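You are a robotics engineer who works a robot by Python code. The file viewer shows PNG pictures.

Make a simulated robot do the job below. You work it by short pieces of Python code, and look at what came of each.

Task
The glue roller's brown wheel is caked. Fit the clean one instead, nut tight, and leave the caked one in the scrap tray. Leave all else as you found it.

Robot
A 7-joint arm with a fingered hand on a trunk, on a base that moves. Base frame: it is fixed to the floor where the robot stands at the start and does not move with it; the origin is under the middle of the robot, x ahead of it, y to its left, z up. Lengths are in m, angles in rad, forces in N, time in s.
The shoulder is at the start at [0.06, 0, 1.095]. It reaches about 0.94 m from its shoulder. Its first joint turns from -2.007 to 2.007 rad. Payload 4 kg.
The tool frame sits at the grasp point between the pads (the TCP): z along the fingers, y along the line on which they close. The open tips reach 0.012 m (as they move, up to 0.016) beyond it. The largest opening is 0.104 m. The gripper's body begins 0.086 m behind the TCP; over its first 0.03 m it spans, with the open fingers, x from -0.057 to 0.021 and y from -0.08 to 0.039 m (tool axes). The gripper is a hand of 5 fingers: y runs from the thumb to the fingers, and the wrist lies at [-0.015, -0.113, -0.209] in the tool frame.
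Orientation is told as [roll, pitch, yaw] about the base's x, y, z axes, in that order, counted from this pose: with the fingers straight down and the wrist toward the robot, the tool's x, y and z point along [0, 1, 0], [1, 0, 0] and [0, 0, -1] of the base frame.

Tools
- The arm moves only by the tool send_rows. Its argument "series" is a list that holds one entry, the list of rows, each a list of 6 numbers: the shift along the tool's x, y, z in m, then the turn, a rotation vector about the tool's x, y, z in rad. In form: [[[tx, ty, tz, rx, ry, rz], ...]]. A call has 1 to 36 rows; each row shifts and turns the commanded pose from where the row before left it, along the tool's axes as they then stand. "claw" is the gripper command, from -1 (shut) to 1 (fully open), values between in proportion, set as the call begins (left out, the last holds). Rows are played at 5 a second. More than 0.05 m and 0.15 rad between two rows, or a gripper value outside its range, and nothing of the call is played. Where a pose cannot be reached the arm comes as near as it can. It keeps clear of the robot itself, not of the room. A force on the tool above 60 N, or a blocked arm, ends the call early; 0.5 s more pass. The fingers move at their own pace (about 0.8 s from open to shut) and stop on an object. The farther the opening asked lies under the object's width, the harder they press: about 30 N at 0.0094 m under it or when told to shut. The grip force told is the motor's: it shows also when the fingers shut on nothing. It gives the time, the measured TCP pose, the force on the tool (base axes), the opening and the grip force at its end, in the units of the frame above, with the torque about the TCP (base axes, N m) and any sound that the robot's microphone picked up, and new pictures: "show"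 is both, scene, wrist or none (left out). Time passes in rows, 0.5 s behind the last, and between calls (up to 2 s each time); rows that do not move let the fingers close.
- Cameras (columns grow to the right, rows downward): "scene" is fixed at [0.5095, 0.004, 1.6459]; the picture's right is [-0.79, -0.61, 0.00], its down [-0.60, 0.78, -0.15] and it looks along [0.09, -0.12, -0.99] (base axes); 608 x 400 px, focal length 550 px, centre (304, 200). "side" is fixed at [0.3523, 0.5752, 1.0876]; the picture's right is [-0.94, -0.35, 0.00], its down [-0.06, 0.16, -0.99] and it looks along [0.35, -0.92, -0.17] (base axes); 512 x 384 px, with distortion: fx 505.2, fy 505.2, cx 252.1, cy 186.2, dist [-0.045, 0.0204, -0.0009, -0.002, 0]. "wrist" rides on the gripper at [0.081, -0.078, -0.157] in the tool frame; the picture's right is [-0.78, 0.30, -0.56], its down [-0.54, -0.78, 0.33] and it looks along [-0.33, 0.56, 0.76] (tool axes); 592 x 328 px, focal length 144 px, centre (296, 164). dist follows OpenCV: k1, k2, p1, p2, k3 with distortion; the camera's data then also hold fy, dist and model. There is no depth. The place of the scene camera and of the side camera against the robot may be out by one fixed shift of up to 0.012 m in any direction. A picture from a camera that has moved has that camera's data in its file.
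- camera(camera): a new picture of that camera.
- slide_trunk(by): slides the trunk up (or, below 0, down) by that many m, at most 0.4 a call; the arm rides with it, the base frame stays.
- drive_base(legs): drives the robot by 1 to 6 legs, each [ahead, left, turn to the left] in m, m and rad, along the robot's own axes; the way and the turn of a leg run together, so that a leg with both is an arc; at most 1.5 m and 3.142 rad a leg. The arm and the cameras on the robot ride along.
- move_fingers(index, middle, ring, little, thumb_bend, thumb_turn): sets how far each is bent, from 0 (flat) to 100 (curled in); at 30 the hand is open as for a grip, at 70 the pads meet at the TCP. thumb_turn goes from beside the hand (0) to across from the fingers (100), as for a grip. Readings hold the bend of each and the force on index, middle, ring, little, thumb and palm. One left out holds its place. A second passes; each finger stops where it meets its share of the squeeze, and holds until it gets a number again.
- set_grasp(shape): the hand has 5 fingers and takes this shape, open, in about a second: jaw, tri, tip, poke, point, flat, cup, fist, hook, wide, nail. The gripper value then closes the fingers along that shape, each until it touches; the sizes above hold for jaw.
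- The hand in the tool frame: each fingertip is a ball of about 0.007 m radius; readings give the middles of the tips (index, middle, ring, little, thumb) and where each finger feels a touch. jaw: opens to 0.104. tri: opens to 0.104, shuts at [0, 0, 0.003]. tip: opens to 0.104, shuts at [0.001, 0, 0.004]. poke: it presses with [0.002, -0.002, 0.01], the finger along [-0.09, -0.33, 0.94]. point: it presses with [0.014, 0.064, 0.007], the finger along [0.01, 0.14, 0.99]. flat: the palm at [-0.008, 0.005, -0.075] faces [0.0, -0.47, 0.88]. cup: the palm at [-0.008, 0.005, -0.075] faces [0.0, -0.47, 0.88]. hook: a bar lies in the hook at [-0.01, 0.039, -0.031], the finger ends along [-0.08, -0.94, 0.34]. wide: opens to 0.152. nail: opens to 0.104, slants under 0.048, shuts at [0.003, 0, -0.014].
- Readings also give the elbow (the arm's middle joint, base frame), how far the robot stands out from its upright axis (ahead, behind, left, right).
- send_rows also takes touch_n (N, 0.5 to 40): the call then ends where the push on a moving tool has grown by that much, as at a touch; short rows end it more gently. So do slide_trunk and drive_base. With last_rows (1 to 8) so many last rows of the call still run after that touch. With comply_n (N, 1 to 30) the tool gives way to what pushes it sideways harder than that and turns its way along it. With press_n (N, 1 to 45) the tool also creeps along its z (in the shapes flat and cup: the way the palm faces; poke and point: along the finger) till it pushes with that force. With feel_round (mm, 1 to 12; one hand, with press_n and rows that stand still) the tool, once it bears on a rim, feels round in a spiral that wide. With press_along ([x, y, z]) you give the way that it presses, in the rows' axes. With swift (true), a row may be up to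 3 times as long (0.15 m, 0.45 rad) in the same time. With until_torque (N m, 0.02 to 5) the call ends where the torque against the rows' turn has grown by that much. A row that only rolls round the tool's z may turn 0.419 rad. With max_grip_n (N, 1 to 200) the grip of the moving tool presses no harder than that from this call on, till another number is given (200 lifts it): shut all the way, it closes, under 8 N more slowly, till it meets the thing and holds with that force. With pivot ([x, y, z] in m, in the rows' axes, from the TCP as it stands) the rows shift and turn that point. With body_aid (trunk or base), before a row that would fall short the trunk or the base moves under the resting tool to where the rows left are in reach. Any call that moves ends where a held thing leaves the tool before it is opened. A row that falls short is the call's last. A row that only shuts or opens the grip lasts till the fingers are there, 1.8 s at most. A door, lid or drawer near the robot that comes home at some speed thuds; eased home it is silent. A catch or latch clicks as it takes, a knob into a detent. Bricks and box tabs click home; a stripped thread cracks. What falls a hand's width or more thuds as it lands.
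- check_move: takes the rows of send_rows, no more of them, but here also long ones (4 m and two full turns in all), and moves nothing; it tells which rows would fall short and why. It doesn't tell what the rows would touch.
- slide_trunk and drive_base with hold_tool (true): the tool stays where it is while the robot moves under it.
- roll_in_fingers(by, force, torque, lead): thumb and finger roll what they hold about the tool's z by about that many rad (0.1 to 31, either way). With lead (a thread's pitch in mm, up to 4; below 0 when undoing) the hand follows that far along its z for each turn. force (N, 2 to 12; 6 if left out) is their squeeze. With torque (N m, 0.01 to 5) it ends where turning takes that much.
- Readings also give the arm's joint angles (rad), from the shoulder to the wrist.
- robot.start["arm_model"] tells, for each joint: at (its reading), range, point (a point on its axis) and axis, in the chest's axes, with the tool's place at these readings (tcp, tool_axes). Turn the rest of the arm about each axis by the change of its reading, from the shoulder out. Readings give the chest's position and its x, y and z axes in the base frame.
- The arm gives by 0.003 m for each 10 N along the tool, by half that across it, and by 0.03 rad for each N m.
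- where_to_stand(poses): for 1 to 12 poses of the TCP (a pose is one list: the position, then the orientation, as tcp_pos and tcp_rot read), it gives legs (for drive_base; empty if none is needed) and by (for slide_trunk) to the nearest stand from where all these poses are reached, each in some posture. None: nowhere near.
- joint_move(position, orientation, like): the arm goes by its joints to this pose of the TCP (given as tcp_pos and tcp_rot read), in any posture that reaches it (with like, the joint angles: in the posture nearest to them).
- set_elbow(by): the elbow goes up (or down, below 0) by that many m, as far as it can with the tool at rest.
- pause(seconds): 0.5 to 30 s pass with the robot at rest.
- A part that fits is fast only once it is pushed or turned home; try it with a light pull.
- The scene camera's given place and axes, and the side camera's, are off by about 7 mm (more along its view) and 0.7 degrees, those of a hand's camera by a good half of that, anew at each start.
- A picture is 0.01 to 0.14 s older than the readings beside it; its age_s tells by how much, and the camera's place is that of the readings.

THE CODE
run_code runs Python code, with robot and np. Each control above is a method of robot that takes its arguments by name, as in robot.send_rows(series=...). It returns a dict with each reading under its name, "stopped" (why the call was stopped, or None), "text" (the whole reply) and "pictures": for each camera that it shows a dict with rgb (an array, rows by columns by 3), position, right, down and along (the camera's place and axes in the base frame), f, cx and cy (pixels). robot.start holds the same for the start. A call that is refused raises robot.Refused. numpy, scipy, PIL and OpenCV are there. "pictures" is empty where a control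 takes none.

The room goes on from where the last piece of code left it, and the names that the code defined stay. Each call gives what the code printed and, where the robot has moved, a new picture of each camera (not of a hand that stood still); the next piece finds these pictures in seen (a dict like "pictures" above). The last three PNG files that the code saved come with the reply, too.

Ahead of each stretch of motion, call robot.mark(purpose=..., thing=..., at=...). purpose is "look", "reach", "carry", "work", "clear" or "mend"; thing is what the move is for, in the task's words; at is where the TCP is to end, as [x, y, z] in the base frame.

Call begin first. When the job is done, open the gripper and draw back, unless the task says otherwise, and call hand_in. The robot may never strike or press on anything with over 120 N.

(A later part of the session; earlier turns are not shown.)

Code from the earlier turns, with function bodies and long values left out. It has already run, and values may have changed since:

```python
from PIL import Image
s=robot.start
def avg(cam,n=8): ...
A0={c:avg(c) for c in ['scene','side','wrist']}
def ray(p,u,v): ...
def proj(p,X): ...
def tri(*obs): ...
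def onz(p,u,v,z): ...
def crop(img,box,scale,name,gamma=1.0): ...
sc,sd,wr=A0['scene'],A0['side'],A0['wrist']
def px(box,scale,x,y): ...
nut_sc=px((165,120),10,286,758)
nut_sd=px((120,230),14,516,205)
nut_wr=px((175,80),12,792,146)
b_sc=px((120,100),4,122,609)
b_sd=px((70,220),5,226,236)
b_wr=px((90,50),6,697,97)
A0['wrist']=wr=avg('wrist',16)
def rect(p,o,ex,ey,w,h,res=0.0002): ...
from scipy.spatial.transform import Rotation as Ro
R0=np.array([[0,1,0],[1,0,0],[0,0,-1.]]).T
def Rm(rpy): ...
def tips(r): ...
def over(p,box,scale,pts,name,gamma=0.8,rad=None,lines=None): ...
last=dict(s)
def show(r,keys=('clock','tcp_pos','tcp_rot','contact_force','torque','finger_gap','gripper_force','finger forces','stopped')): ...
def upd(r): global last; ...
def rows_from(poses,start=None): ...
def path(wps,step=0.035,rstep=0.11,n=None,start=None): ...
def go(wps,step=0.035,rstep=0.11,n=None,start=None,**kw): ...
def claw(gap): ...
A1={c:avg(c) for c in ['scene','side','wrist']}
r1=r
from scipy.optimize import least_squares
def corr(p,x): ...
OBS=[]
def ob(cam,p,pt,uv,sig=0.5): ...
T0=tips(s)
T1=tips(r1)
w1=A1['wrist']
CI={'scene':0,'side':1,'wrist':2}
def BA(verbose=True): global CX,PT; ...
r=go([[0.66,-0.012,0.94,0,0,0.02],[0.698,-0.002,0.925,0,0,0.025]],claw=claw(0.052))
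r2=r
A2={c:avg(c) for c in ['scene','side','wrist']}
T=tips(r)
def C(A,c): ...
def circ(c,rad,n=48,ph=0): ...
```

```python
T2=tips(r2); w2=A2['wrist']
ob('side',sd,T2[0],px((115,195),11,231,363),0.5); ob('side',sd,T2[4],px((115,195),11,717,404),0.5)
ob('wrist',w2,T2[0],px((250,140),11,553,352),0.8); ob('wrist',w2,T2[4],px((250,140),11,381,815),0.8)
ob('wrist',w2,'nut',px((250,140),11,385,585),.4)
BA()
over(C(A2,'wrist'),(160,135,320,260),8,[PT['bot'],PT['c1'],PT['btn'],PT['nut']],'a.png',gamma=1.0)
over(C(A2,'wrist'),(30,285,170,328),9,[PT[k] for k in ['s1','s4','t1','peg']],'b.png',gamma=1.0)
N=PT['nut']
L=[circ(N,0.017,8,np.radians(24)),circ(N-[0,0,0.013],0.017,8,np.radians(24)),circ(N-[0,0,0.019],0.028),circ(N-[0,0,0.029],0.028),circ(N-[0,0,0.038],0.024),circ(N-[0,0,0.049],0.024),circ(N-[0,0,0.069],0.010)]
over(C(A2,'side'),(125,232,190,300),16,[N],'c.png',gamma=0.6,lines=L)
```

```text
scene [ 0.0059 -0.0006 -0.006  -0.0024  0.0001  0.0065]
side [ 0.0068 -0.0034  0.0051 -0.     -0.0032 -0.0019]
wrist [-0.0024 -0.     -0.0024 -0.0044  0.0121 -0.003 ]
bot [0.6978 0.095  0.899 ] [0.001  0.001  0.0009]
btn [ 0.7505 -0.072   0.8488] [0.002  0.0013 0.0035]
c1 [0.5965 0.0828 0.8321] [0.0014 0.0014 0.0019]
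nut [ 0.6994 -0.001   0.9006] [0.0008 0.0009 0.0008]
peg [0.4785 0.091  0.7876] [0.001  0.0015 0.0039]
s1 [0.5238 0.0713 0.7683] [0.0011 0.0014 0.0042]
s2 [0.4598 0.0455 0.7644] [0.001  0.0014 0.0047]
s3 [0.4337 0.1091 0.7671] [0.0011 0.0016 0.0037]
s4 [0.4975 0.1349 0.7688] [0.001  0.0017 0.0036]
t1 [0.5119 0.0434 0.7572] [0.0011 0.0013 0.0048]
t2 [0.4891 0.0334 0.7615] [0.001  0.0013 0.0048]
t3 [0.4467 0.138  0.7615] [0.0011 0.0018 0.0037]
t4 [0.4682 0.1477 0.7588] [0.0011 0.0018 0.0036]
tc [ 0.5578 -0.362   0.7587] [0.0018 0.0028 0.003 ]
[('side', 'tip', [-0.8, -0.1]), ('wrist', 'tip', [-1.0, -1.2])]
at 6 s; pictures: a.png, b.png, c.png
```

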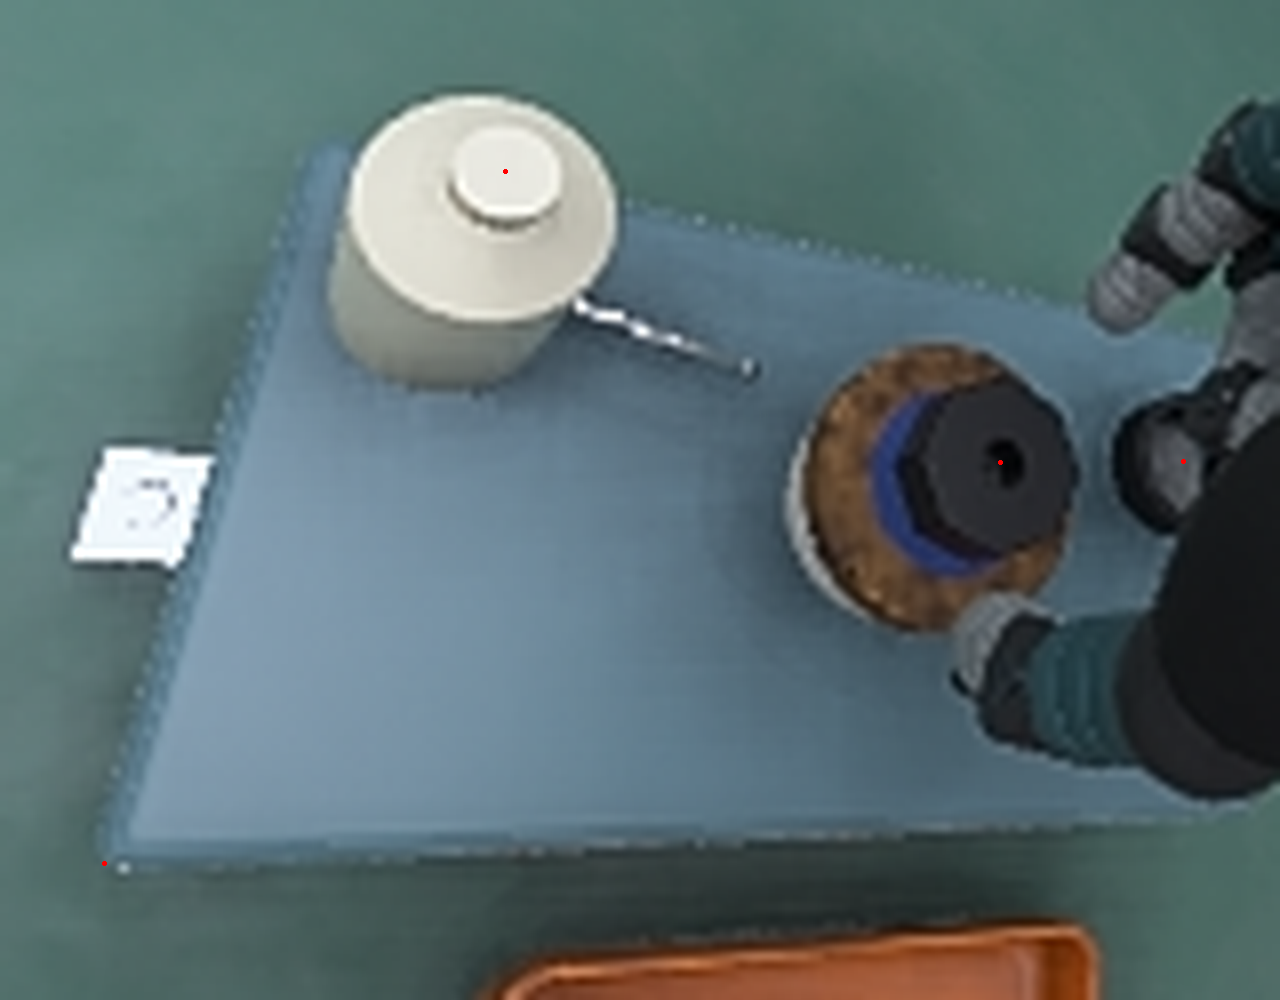

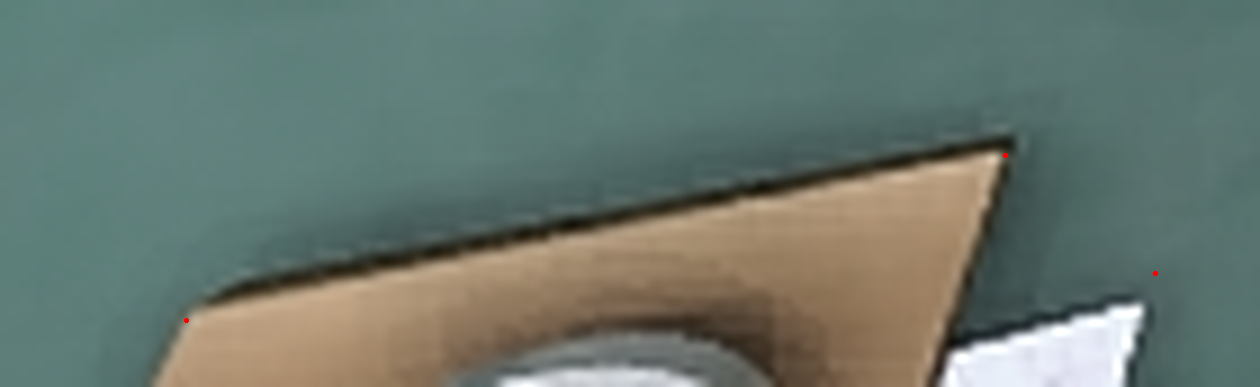

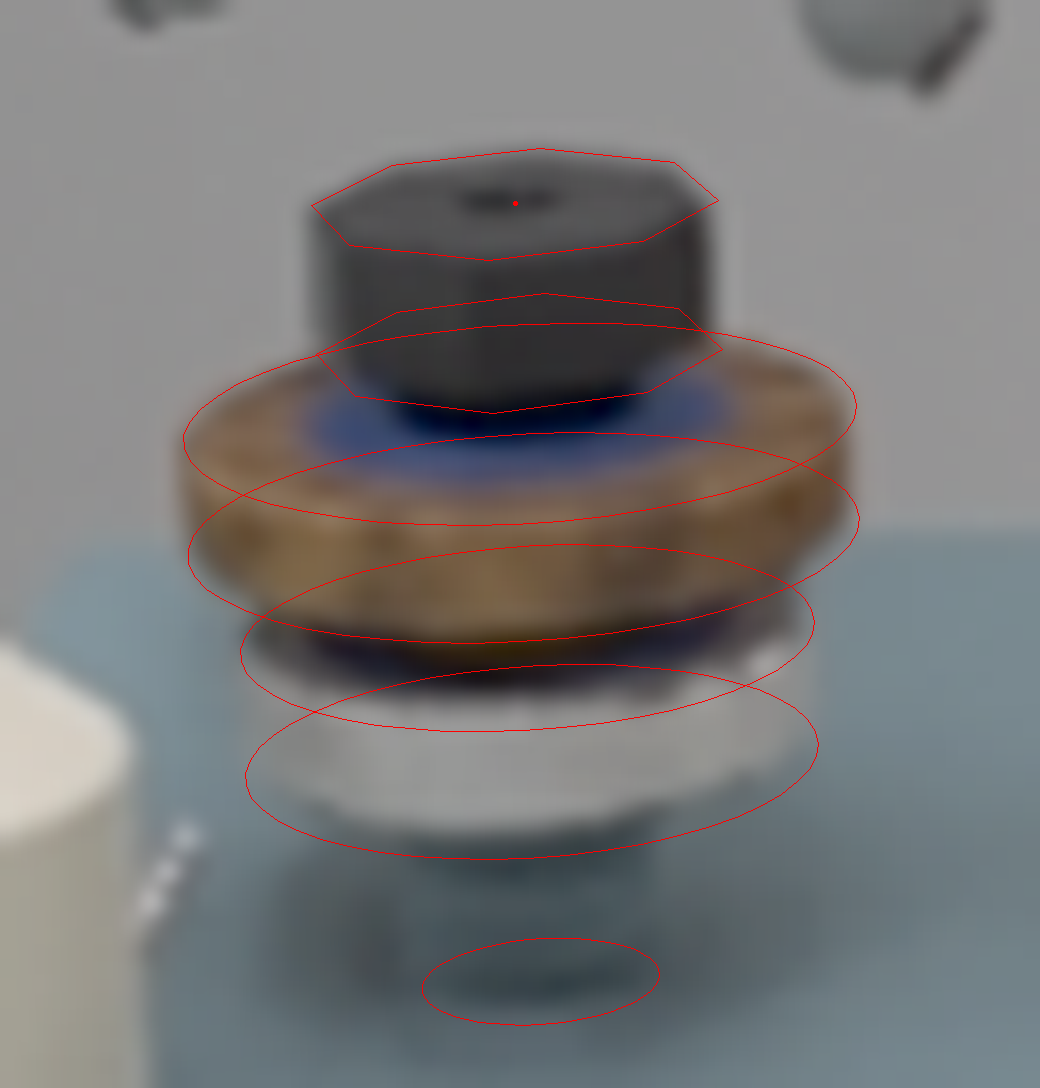

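```python
ob('wrist',w2,'bot',px((160,135),8,508,171),.4)
ob('wrist',w2,'s1',px((30,285),9,1008,148),.7);ob('wrist',w2,'s4',px((30,285),9,188,315),.7);ob('wrist',w2,'t1',px((30,285),9,1146,302),.7)
BA()
N=PT['nut'].copy()
robot.mark(purpose='reach',thing='nut',at=[N[0],N[1],0.898])
r=go([[N[0],N[1],0.898,0,0,0.025]],step=0.01,claw=claw(0.044))
r=upd(robot.send_rows(series=[[[0]*6]*3],claw=-1,max_grip_n=8)); print(r['text'])
def look(name='a.png',lines=None,pts=None,n=4,sbox=(115,195,205,300),wbox=(250,135,350,240)):
    global A
    A={c:avg(c,n) for c in ['side','wrist']}
    a=over(C(A,'side'),sbox,8,pts,None,gamma=0.6,lines=lines); b=over(C(A,'wrist'),wbox,8,pts,None,gamma=0.6,lines=lines)
    im=Image.new('RGB',(a.width+b.width,max(a.height,b.height))); im.paste(a,(0,0)); im.paste(b,(a.width,0)); im.save(name)
look(pts=np.vstack([tips(r)[[0,4]],N]))
```

```text
scene [ 0.0056 -0.0008 -0.006  -0.0026  0.0006  0.007 ]
side [ 0.0066 -0.0036  0.0051 -0.0003 -0.003  -0.0019]
wrist [-0.0024  0.0001 -0.0023 -0.0042  0.0122 -0.0029]
bot [0.698  0.0948 0.899 ] [0.0008 0.0009 0.0009]
btn [ 0.7504 -0.0721  0.8488] [0.0019 0.0013 0.0035]
c1 [0.5966 0.0827 0.8321] [0.0014 0.0014 0.0019]
nut [ 0.6995 -0.001   0.9006] [0.0008 0.0009 0.0008]
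peg [0.4785 0.091  0.7875] [0.001  0.0014 0.0038]
s1 [0.5241 0.0715 0.7666] [0.001  0.0011 0.0023]
s2 [0.4598 0.0454 0.7644] [0.001  0.0013 0.0046]
s3 [0.4338 0.1091 0.767 ] [0.001  0.0015 0.0036]
s4 [0.4976 0.1352 0.768 ] [0.001  0.0011 0.002 ]
t1 [0.5112 0.0428 0.7635] [0.001  0.0011 0.0025]
t2 [0.4891 0.0334 0.7616] [0.001  0.0012 0.0047]
t3 [0.4468 0.138  0.7614] [0.001  0.0016 0.0036]
t4 [0.4683 0.1477 0.7586] [0.001  0.0016 0.0035]
tc [ 0.5577 -0.362   0.7586] [0.0016 0.0027 0.003 ]
[('scene', 'tip', [2.3, -1.2]), ('side', 'tip', [-0.8, -0.1]), ('wrist', 'tip', [-1.0, -1.2])]
{'clock': 7.6, 'tcp_pos': [0.6989, -0.0015, 0.8982], 'tcp_rot': [-0.003, 0.002, 0.027], 'contact_force': [0.5, -0.5, -0.8], 'torque': [-0.03, 0.01, -0.01], 'finger_gap': 0.0437, 'gripper_force': 0.0, 'finger forces': [0.0, 0.0, 0.0, 0.0, 0.0, 0.1], 'stopped': None}
clock: 9.6
tcp_pos: [0.6991, -0.0012, 0.8978]
tcp_rot: [-0.003, 0.001, 0.028]
contact_force: [2.0, 0.1, -0.4]
mean force: [0.9, -0.06, 0.25]
torque: [-0.02, -0.01, 0.01]
finger_gap: 0.0296
gripper_force: 7.9
shape: tip
bend: [58.0, 99.0, 100.0, 100.0, 59.0, 100.0]
finger forces: [8.1, 0.1, 0.0, 0.1, 6.1, 0.0]
fingertips: [[-0.0001, 0.0218, 0.0033], [-0.0089, -0.0026, -0.0562], [-0.0241, -0.007, -0.0634], [-0.036, -0.0065, -0.0691], [-0.0003, -0.0214, 0.003]]
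touch: [[-0.0015, 0.0175, 0.0037], -, -, -, [-0.0002, -0.0166, 0.0031]]
joint angles: [0.269, 0.852, 0.354, 1.447, -0.696, 0.279, 0.469]
elbow: [0.3135, -0.0691, 1.3239]
joints allow a turn about the tool's z of: [2.094, -1.92]
trunk travel left (down, up): [-0.675, 0.315]
robot x, y, heading: [0.0028, 0.0002, 0.001]
stands out: [0.747, 0.276, 0.276, 0.276]
chest position: [0.0022, 0.0005, 1.0934]
chest axes: [[1.0, 0.0, -0.0023], [0.0, 1.0, -0.0004], [0.0023, 0.0004, 1.0]]
at 10 s; pictures: scene, wrist, side, a.png
```

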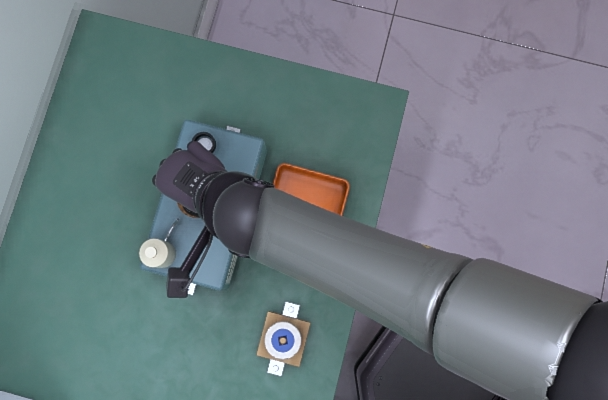

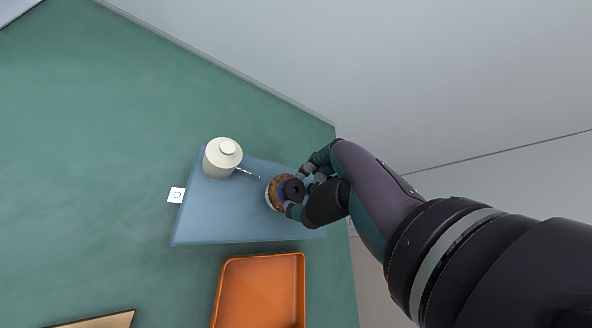

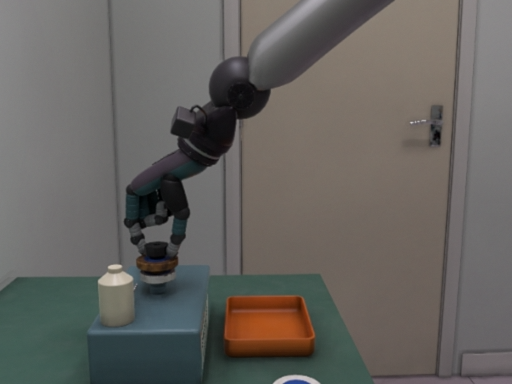

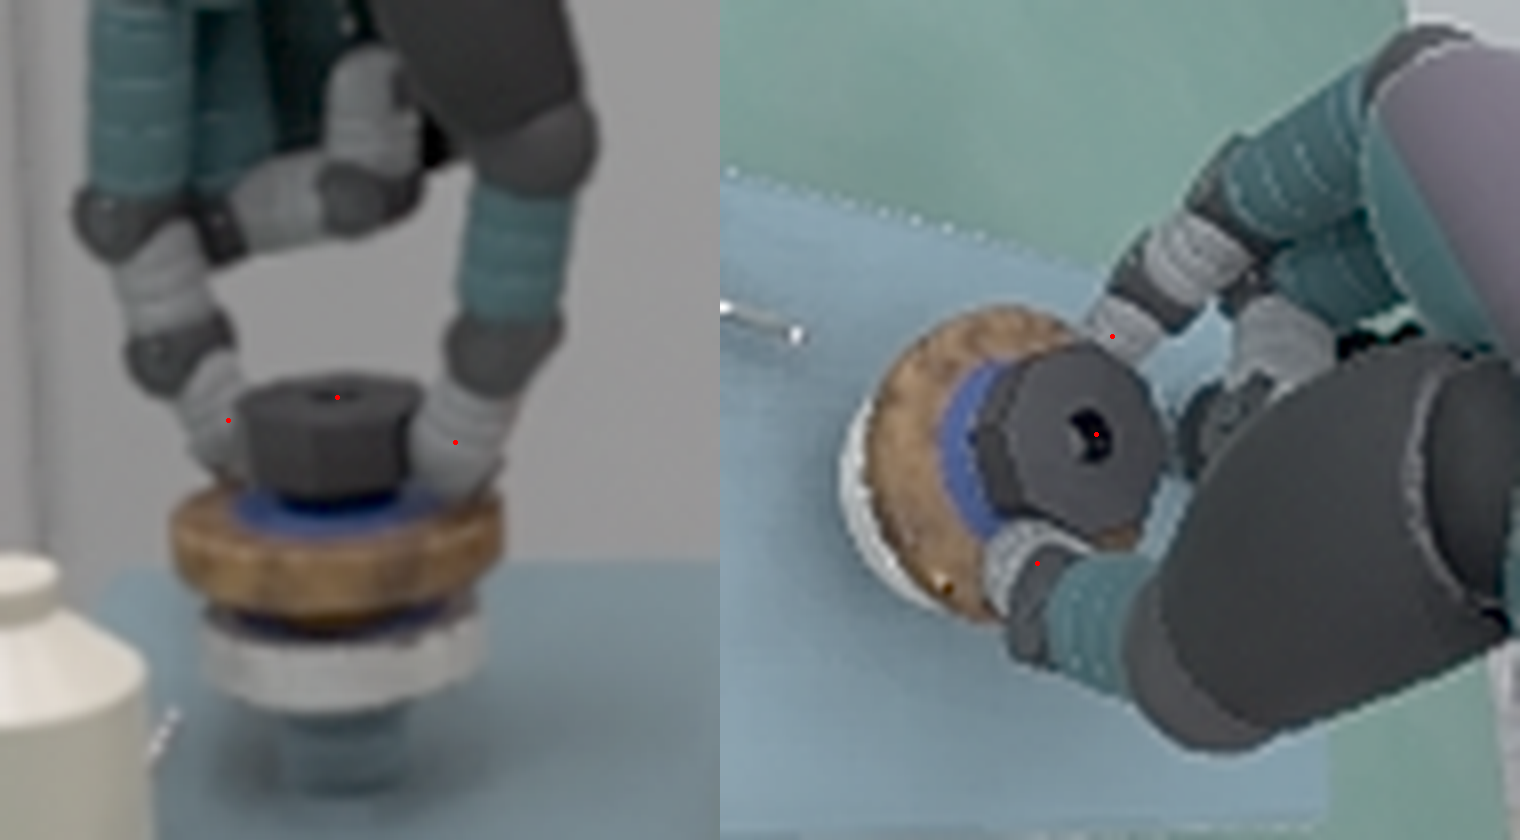

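```python
A3=A; r3=r
robot.mark(purpose='work',thing='nut',at=[N[0],N[1],0.905])
r=upd(robot.roll_in_fingers(by=-3.14,force=10,lead=-1.5)); print(r['text'])
look(pts=np.vstack([tips(r)[[0,4]],N]),lines=[circ(N,0.017,8,np.radians(24))])
```

```text
clock: 60.8
tcp_pos: [0.6996, 0.0052, 0.8965]
tcp_rot: [-0.007, 0.013, 0.277]
contact_force: [0.1, -0.2, -0.5]
mean force: [0.22, -0.05, 0.19]
torque: [0.0, 0.01, 0.02]
finger_gap: 0.061
gripper_force: 0.0
shape: tip
bend: [47.0, 93.0, 95.0, 96.0, 46.0, 100.0]
finger forces: [0.0, 0.0, 0.0, 0.0, 0.1, 0.0]
fingertips: [[0.0005, 0.0364, 0.0034], [-0.0085, -0.0028, -0.0481], [-0.0256, -0.0067, -0.0568], [-0.0373, -0.0081, -0.0617], [-0.0006, -0.0369, 0.0036]]
joint angles: [0.405, 0.918, 0.534, 1.393, -0.478, 0.333, -0.063]
elbow: [0.3147, -0.1104, 1.3065]
trunk travel left (down, up): [-0.674, 0.316]
robot x, y, heading: [0.0028, 0.0002, 0.001]
stands out: [0.753, 0.276, 0.276, 0.276]
chest position: [0.0019, 0.0003, 1.0934]
chest axes: [[1.0, 0.0, -0.002], [0.0, 1.0, -0.0002], [0.002, 0.0002, 1.0]]
fingers rolled: -3.142
strokes: 5
at 61 s; pictures: scene, wrist, side, a.png
```

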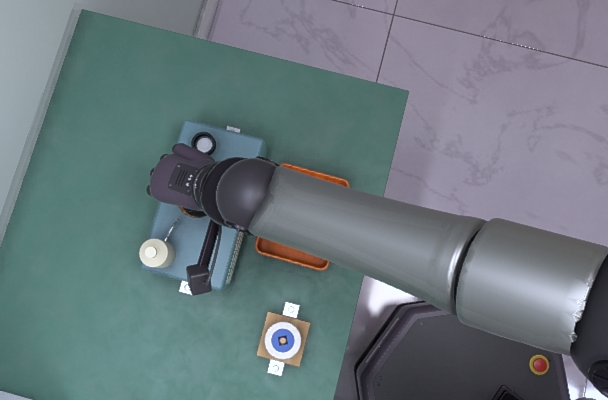

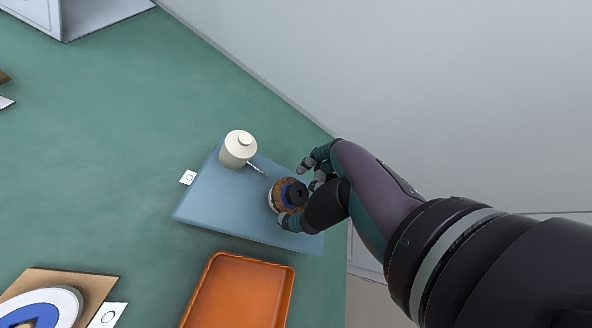

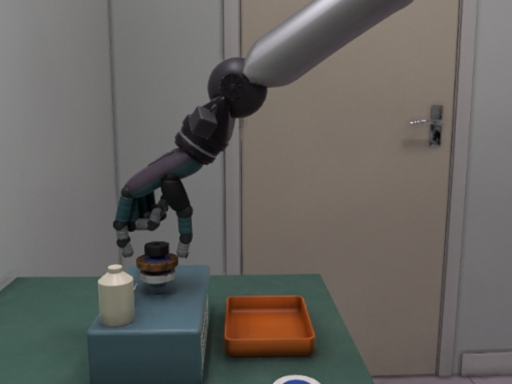

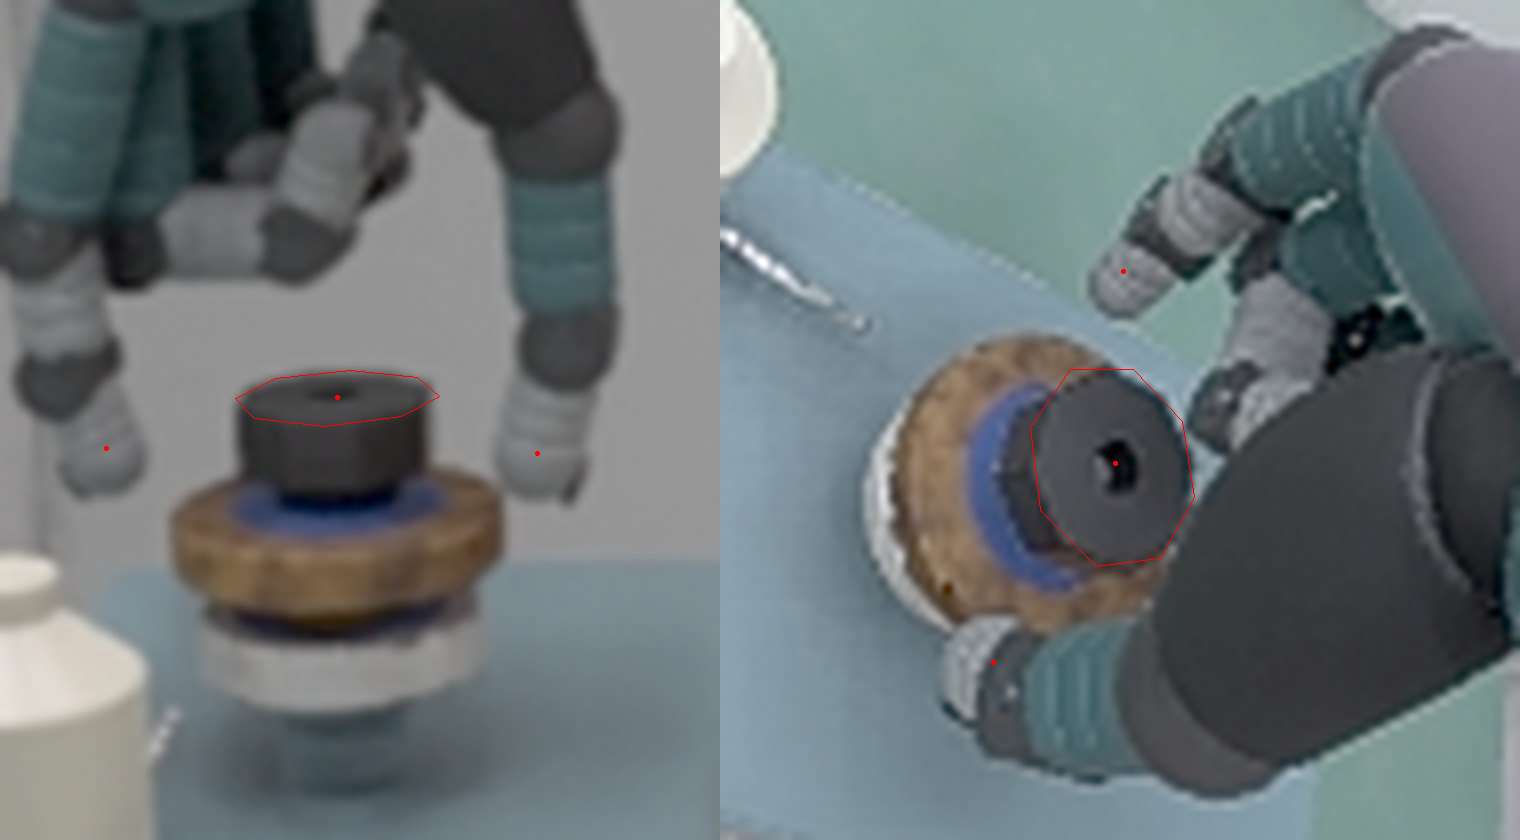

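```python
A4={c:avg(c,10) for c in ['side','wrist']}; r4=r
def prof(p,u0=153,u1=161): return p['f_rgb'][236:262,u0:u1].mean((1,2))
for nm,p in [('0',A0['side']),('2',A2['side']),('4',A4['side'])]: print(nm,prof(p).round(0).astype(int))
def topedge(p,u0=153,u1=161,v0=228,v1=256):
    g=p['f_rgb'][v0:v1,u0:u1].mean((1,2)); bg=np.median(g[:3]); lo=np.min(g)
    th=(bg+38)/2; i=np.argmax(g<th); return v0+i-1+(g[i-1]-th)/(g[i-1]-g[i])
print([topedge(p) for p in (A0['side'],A2['side'],A4['side'])])
def topview(p,c,half=0.035,res=0.0001):
    # picture: up = +x, left = +y
    return rect(p,np.array(c)+[half,half,0],np.array([0,-1.,0]),np.array([-1.,0,0]),2*half,2*half,res)
def gam(im,g=0.55): return (255*(im/255.)**g).astype(np.uint8)
Image.fromarray(gam(np.hstack([topview(C(A2,'wrist'),N),topview(C(A4,'wrist'),N)]))).save('a.png')
a=over(C(A2,'side'),(130,232,185,290),13,None,None,gamma=0.5);b=over(C(A4,'side'),(130,232,185,290),13,None,None,gamma=0.5)
Image.fromarray(np.hstack([np.array(a),np.array(b)])).save('b.png')
```

```text
0 [104 105 105 105 104  82  57  46  32  44  51  46  28  20  20  20  19  18
  18  17  11   4   5  20  43  54]
2 [104 104 104 105 103  78  48  36  25  35  40  36  24  19  19  18  17  16
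  16  16  10   4   5  17  38  44]
4 [104 104 104 105 100  65  33  23  19  31  33  30  23  20  20  20  19  18
  18  16   7   3   7  25  42  48]
[np.float64(241.41763863310825), np.float64(241.22988802756245), np.float64(241.17088039014374)]
at 61 s; pictures: a.png, b.png
```

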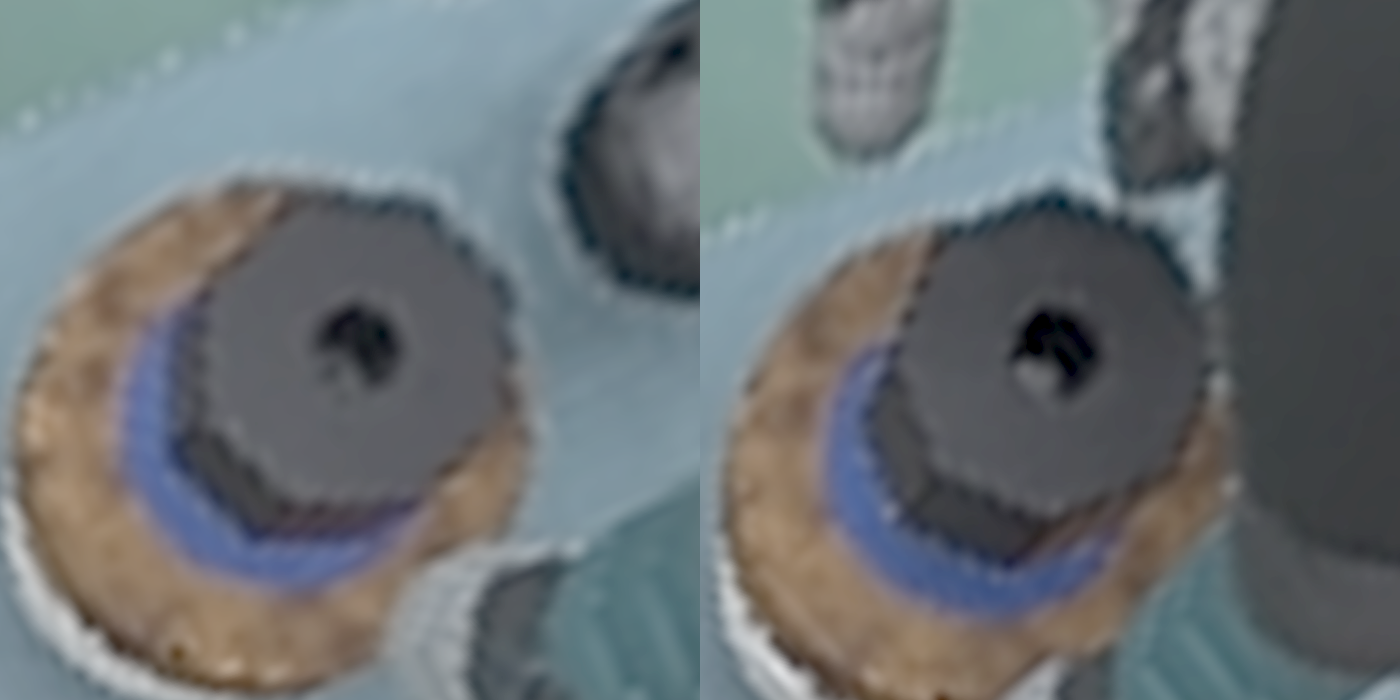

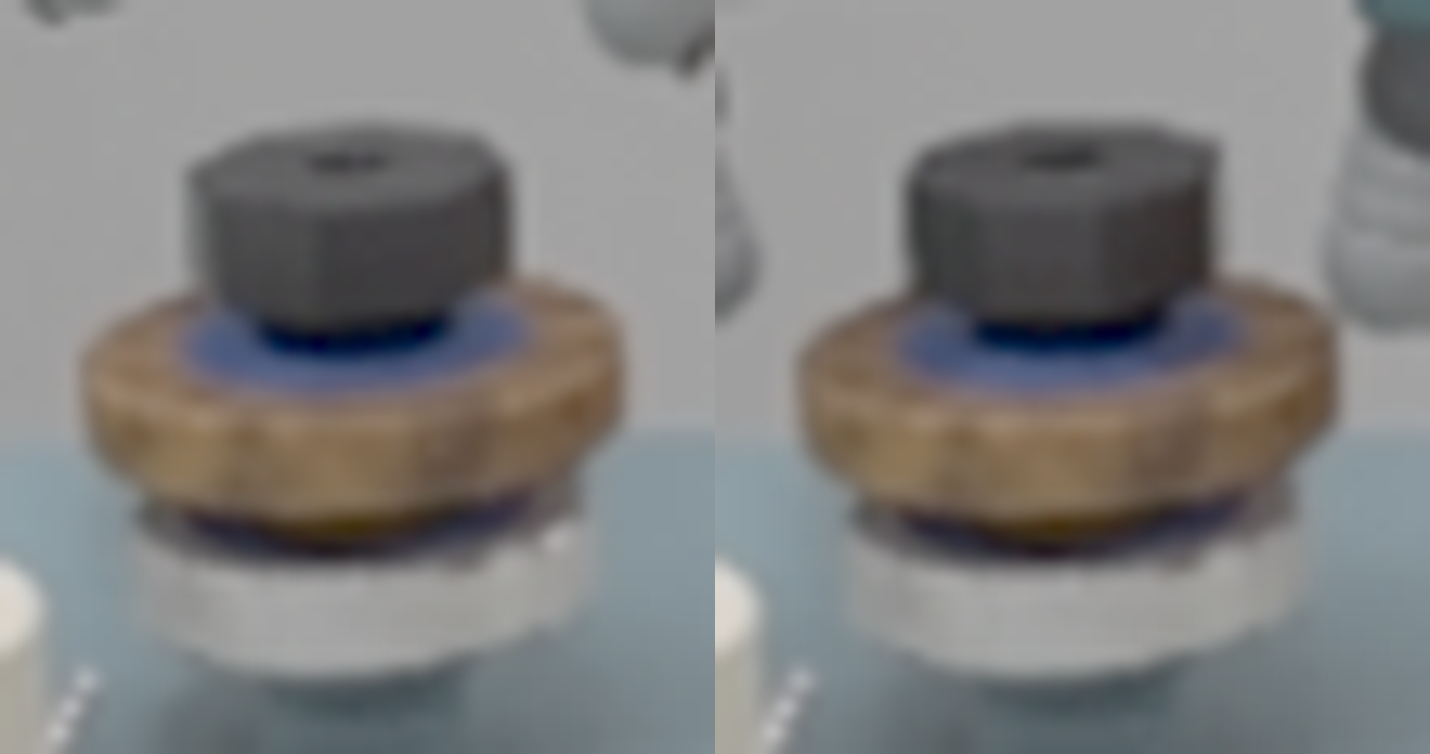

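```python
def yawrows(y0,y1,dz=0,step=0.3):
    n=int(np.ceil(abs(y1-y0)/step)); return [[0,0,-dz/n,0,0,-(y1-y0)/n]]*n
base=rows_from([(np.array([N[0],N[1],0.8985]),Rm([0,0,0.277]))])
for a,b in [(-1.18,1.18),(-1.96,1.18),(-1.18,1.96),(-1.96,1.96)]:
    rows=base+yawrows(0.277,a)+yawrows(a,b)
    print(a,b,len(base+yawrows(0.277,a)),len(rows),robot.check_move(series=[rows])['text'][:700]); print()
```

```text
-1.18 1.18 6 14 every row is in reach
fingertips at the last pose, as now bent (base frame): [[0.714, 0.032, 0.895], [0.708, -0.007, 0.947], [0.721, -0.017, 0.955], [0.732, -0.023, 0.961], [0.687, -0.036, 0.896]]

-1.96 1.18 9 20 every row is in reach
fingertips at the last pose, as now bent (base frame): [[0.714, 0.032, 0.895], [0.708, -0.007, 0.947], [0.721, -0.017, 0.955], [0.732, -0.023, 0.961], [0.687, -0.036, 0.896]]

-1.18 1.96 6 17 every row is in reach
fingertips at the last pose, as now bent (base frame): [[0.687, 0.032, 0.895], [0.71, -0.001, 0.947], [0.726, 0.002, 0.955], [0.738, 0.006, 0.961], [0.715, -0.035, 0.896]]

-1.96 1.96 9 23 every row is in reach
fingertips at the last pose, as now bent (base frame): [[0.687, 0.032, 0.895], [0.71, -0.001, 0.947], [0.726, 0.002, 0.955], [0.738, 0.005, 0.961], [0.715, -0.036, 0.896]]
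at 61 s; pictures: scene, wrist, side
```

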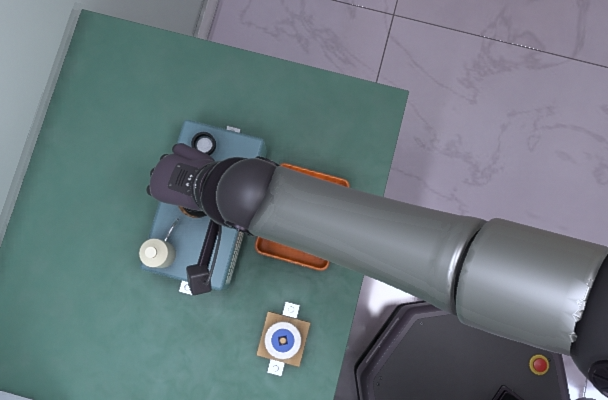

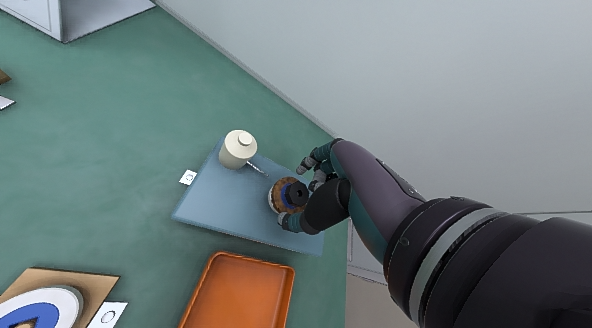

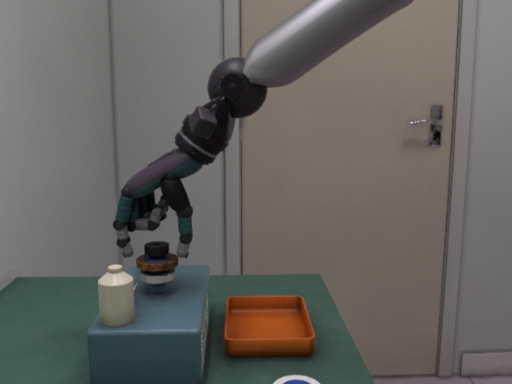

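```python
cmd=np.r_[last['tcp_pos'],last['tcp_rot']].astype(float)
def sync():
    global cmd; cmd=np.r_[last['tcp_pos'],last['tcp_rot']].astype(float)
def brief(r):
    print('t',r['clock'],'pos',r['tcp_pos'],'rot',r['tcp_rot'],'F',r.get('mean force',r['contact_force']),'Tq',r['torque'],'gap',r['finger_gap'],'ff',[r['finger forces'][i] for i in (0,4)],'stop',r['stopped'], [ (k,r[k]) for k in r if 'sound' in k or 'heard' in k])
def mv(wps,step=0.035,rstep=0.11,n=None,hold=0,**kw):
    global cmd
    rows=path(wps,step,rstep,n,start=cmd)+[[0.]*6]*hold
    r=upd(robot.send_rows(series=[rows],**kw)); brief(r)
    if r['stopped']: sync()
    else: cmd=np.array(wps[-1],float)
    return r
def turn(y1,rate=0.3,hold=0,**kw):
    global cmd
    d=y1-cmd[5]; n=max(2,int(np.ceil(abs(d)/rate))+1)
    w=np.ones(n); w[0]=w[-1]=0.5; w/=w.sum()
    rows=[[0,0,0,0,0,float(-d*x)] for x in w]+[[0.]*6]*hold
    r=upd(robot.send_rows(series=[rows],**kw)); brief(r)
    if r['stopped']: sync()
    else: cmd[5]=y1
    return r
def grip(c=-1,n=1,**kw):
    r=upd(robot.send_rows(series=[[[0.]*6]*n],claw=c,**kw)); brief(r); return r
Y0,Y1=-1.178,1.178
r=mv([[N[0],N[1],0.8988,0,0,Y0]],rstep=0.14,claw=claw(0.05))
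print(r['joint angles'],r['elbow'])
r=grip(max_grip_n=8)
look(pts=np.vstack([tips(r)[[0,4]],N]))
```

```text
t 64.7 pos [0.7006, 0.0007, 0.8989] rot [-0.001, -0.002, -1.176] F [-0.1, -0.5, -0.5] Tq [-0.03, 0.01, -0.01] gap 0.0487 ff [0.0, 0.0] stop None []
[-0.463, 1.047, -0.567, 1.14, -0.188, 0.894, 1.475] [0.331, 0.1366, 1.2692]
t 66.2 pos [0.7001, -0.0009, 0.8988] rot [-0.001, -0.001, -1.176] F [0.1, -0.22, 0.21] Tq [0.01, 0.02, -0.02] gap 0.0282 ff [6.9, 6.7] stop None []
at 66 s; pictures: scene, wrist, side, a.png
```

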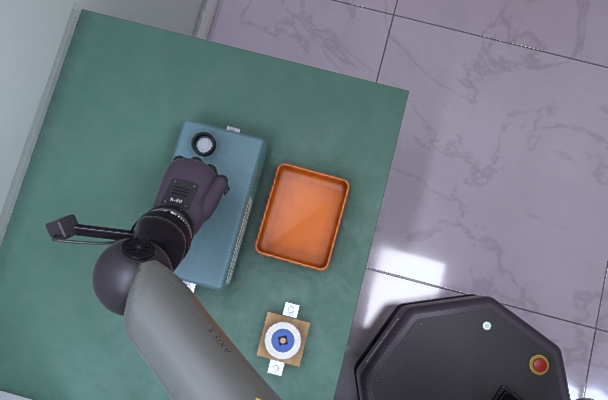

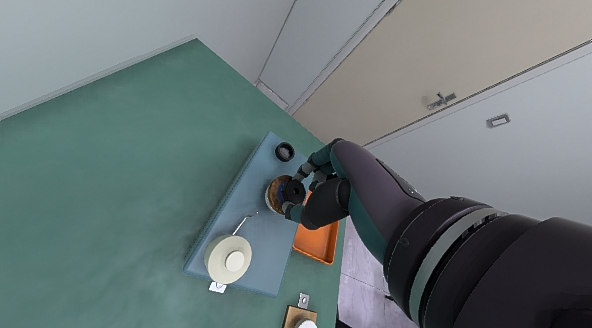

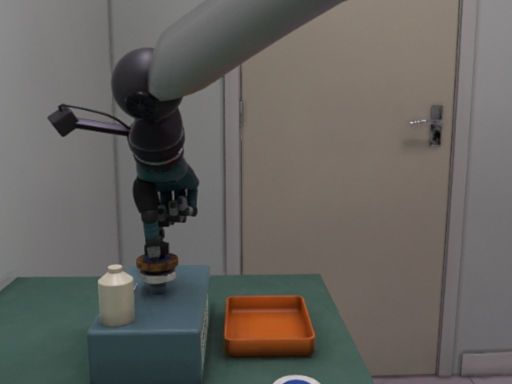

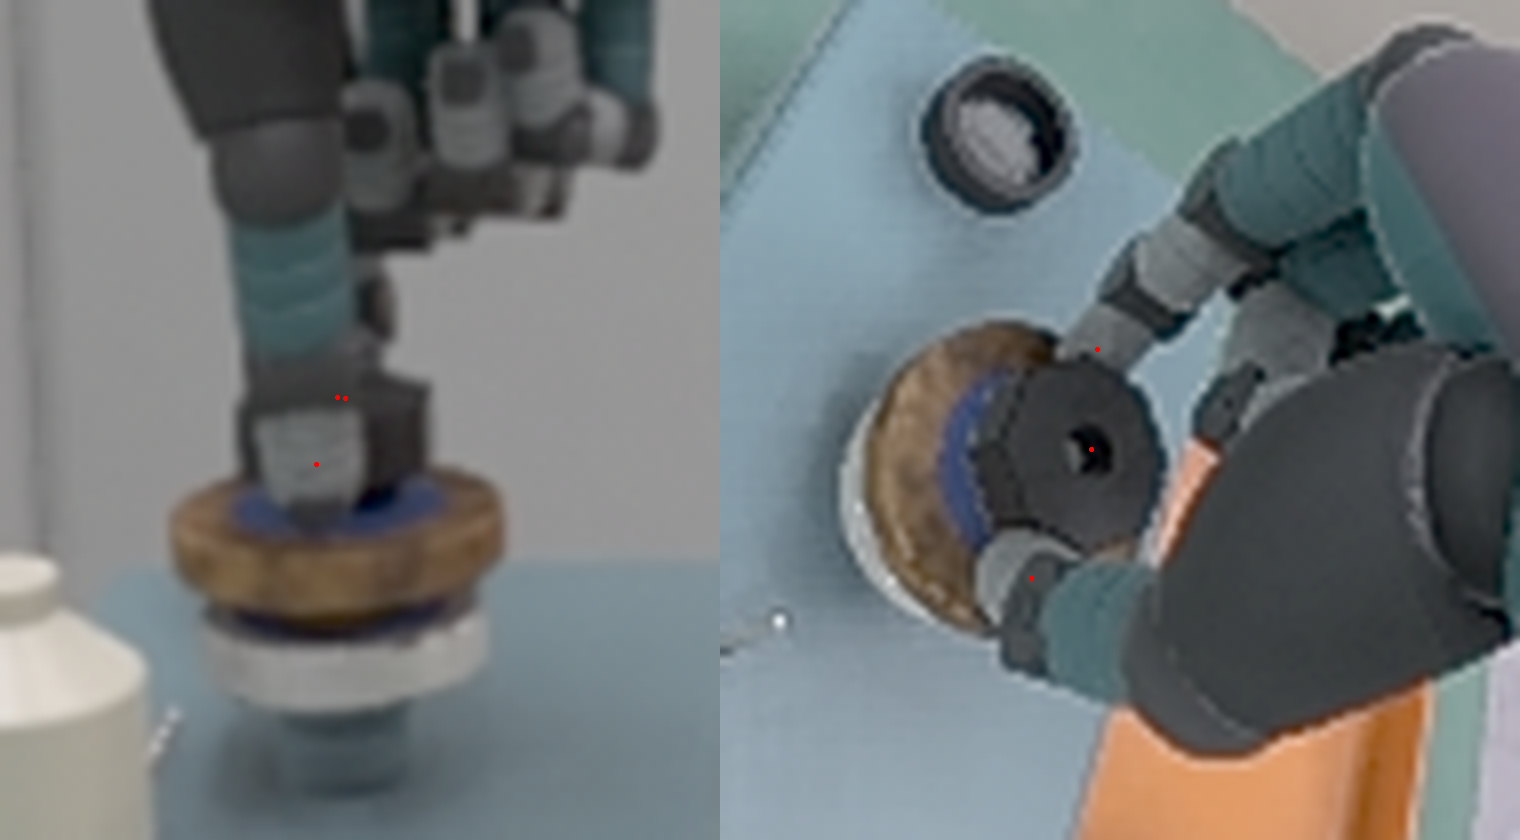

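```python
print(last['fingertips'],last.get('touch'))
A5=A; r5=last
r=turn(Y1,rate=0.22,until_torque=0.6); print(r['text'])
look(pts=np.vstack([tips(r)[[0,4]],N]),n=8)
print(prof(A['side']).round(0).astype(int), topedge(A['side']))
```

```text
[[0.0013, 0.0203, 0.0043], [-0.0077, -0.0028, -0.0514], [-0.0249, -0.0071, -0.059], [-0.0359, -0.008, -0.0645], [-0.0004, -0.0223, 0.0031]] [[-0.0002, 0.0149, 0.0043], None, None, None, [0.0006, -0.0176, 0.0036]]
t 69.3 pos [0.7009, -0.001, 0.9003] rot [-0.009, -0.001, 1.181] F [0.7, 3.8, -0.7] Tq [0.02, 0.02, -0.07] gap 0.0274 ff [9.1, 5.6] stop None []
clock: 69.3
tcp_pos: [0.7009, -0.001, 0.9003]
tcp_rot: [-0.009, -0.001, 1.181]
contact_force: [0.7, 3.8, -0.7]
torque: [0.02, 0.02, -0.07]
finger_gap: 0.0274
gripper_force: 7.7
shape: tip
bend: [59.0, 100.0, 100.0, 100.0, 59.0, 100.0]
finger forces: [9.1, 0.0, 0.0, 0.0, 5.6, 0.0]
fingertips: [[-0.0002, 0.0205, 0.0048], [-0.0081, -0.0016, -0.0593], [-0.0247, -0.005, -0.0659], [-0.0373, -0.0064, -0.0711], [0.0013, -0.0224, 0.0037]]
touch: [[-0.0004, 0.0169, 0.004], -, -, -, [0.0004, -0.0154, 0.0031]]
joint angles: [0.616, 1.306, 1.107, 0.981, -0.482, 1.014, -1.171]
elbow: [0.3351, -0.1939, 1.1846]
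joints allow a turn about the tool's z of: [3.316, -0.698]
trunk travel left (down, up): [-0.674, 0.316]
robot x, y, heading: [0.0028, 0.0002, 0.001]
stands out: [0.766, 0.276, 0.276, 0.276]
chest position: [0.0019, -0.0003, 1.0943]
chest axes: [[1.0, 0.0001, -0.0022], [-0.0001, 1.0, -0.0003], [0.0022, 0.0003, 1.0]]
[104 103 104 104  89  54  34  22  25  38  37  27  20  20  19  19  18  17
  17  14   5   3   9  28  36  44] 240.53294257308207
at 69 s; pictures: scene, wrist, side, a.png
```

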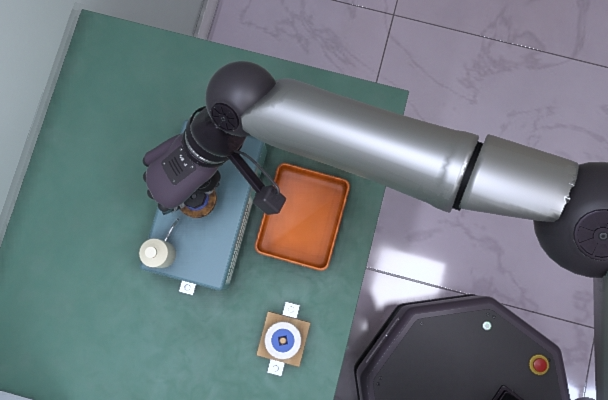

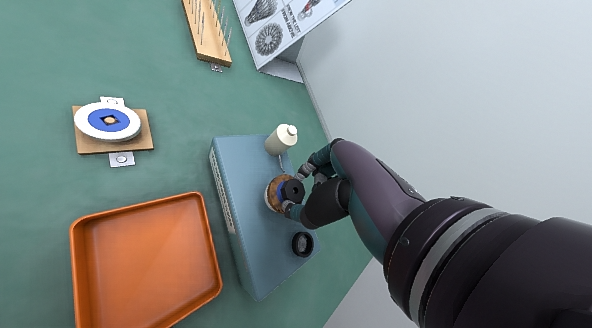

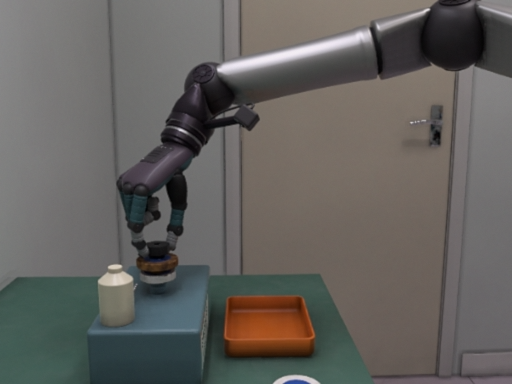

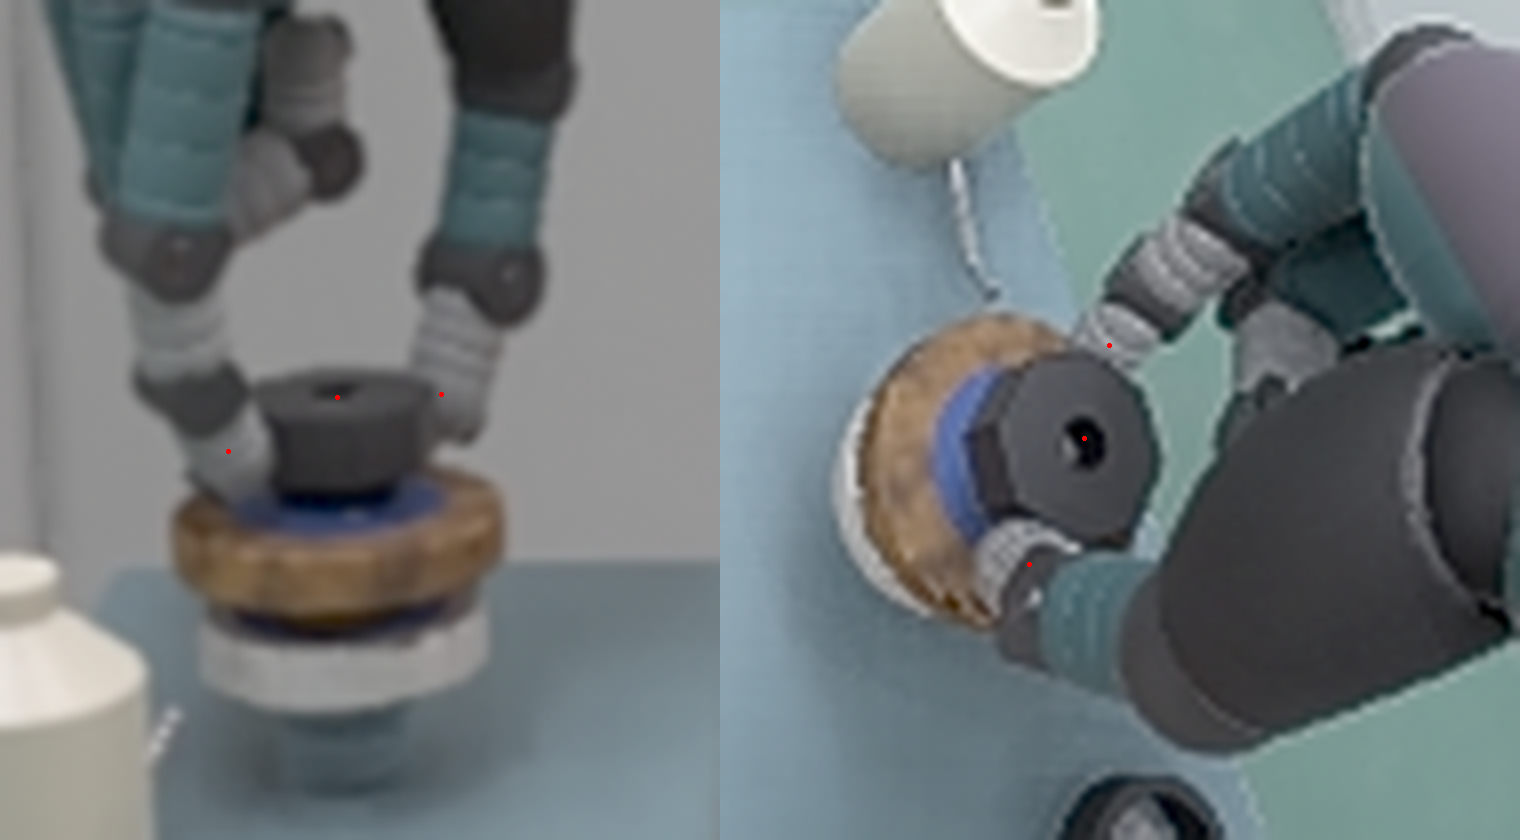

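```python
def send(rows,**kw):
    global cmd
    r=upd(robot.send_rows(series=[[[float(x) for x in q] for q in rows]],**kw)); brief(r)
    if r['stopped']: sync()
    else:
        p,R=cmd[:3].copy(),Rm(cmd[3:])
        for q in rows: p=p+R@np.array(q[:3]); R=R@Ro.from_rotvec(q[3:]).as_matrix()
        cmd=np.r_[p,Ro.from_matrix(R@R0.T).as_euler('xyz')]
    return r
def rollrows(d,rate):
    n=max(2,int(np.ceil(abs(d)/rate))+1); w=np.ones(n); w[0]=w[-1]=0.5; w/=w.sum()
    return [[0,0,0,0,0,-d*x] for x in w]
Z=[[0.]*6]
H=[]
def undo_stroke(back_dz):
    send(Z+[[0,0,-back_dz,0,0,0]]+rollrows(Y0-cmd[5],0.3),claw=claw(0.046))
    grip(max_grip_n=8)
    r=send(rollrows(Y1-cmd[5],0.24)+[[0,0,-0.0023,0,0,0]]+Z*3,until_torque=0.6)
    p=avg('side',4); H.append(topedge(p)); print('   top',round(H[-1],2),'cmd z',cmd[2].round(4))
    return r
r=undo_stroke(0.0008)
r=undo_stroke(-0.0015) if r['mean force'][2]<-1.2 else r
look(pts=np.vstack([tips(r)[[0,4]],N]))
```

```text
t 72.8 pos [0.7004, -0.0005, 0.8997] rot [0.002, -0.007, -1.177] F [-0.7, 0.7, 0.2] Tq [0.01, 0.0, 0.01] gap 0.047 ff [0.1, 0.0] stop None []
t 74.3 pos [0.7009, -0.0003, 0.8997] rot [0.001, -0.007, -1.176] F [-0.14, 0.21, 0.03] Tq [0.03, -0.01, -0.03] gap 0.0307 ff [7.0, 7.5] stop None []
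t 77.5 pos [0.7, 0.0002, 0.9016] rot [-0.004, -0.001, 1.183] F [-0.68, 3.15, -1.62] Tq [0.05, -0.01, -0.04] gap 0.0284 ff [8.6, 6.1] stop None []
   top 240.28 cmd z 0.9019
t 82.1 pos [0.7001, -0.0001, 0.9012] rot [0.002, -0.005, -1.172] F [-0.3, 0.6, -0.3] Tq [0.0, 0.01, 0.02] gap 0.0458 ff [0.0, 0.0] stop None []
t 83.8 pos [0.7003, -0.0006, 0.9012] rot [0.002, -0.005, -1.174] F [0.35, -0.22, 0.09] Tq [-0.01, 0.01, -0.03] gap 0.0283 ff [7.6, 7.1] stop None []
t 87.2 pos [0.7004, -0.0005, 0.9025] rot [-0.005, -0.001, 1.187] F [-2.4, 3.65, -3.34] Tq [0.02, 0.0, -0.02] gap 0.0261 ff [8.4, 6.2] stop None []
   top 240.01 cmd z 0.9027
at 87 s; pictures: scene, wrist, side, a.png
```

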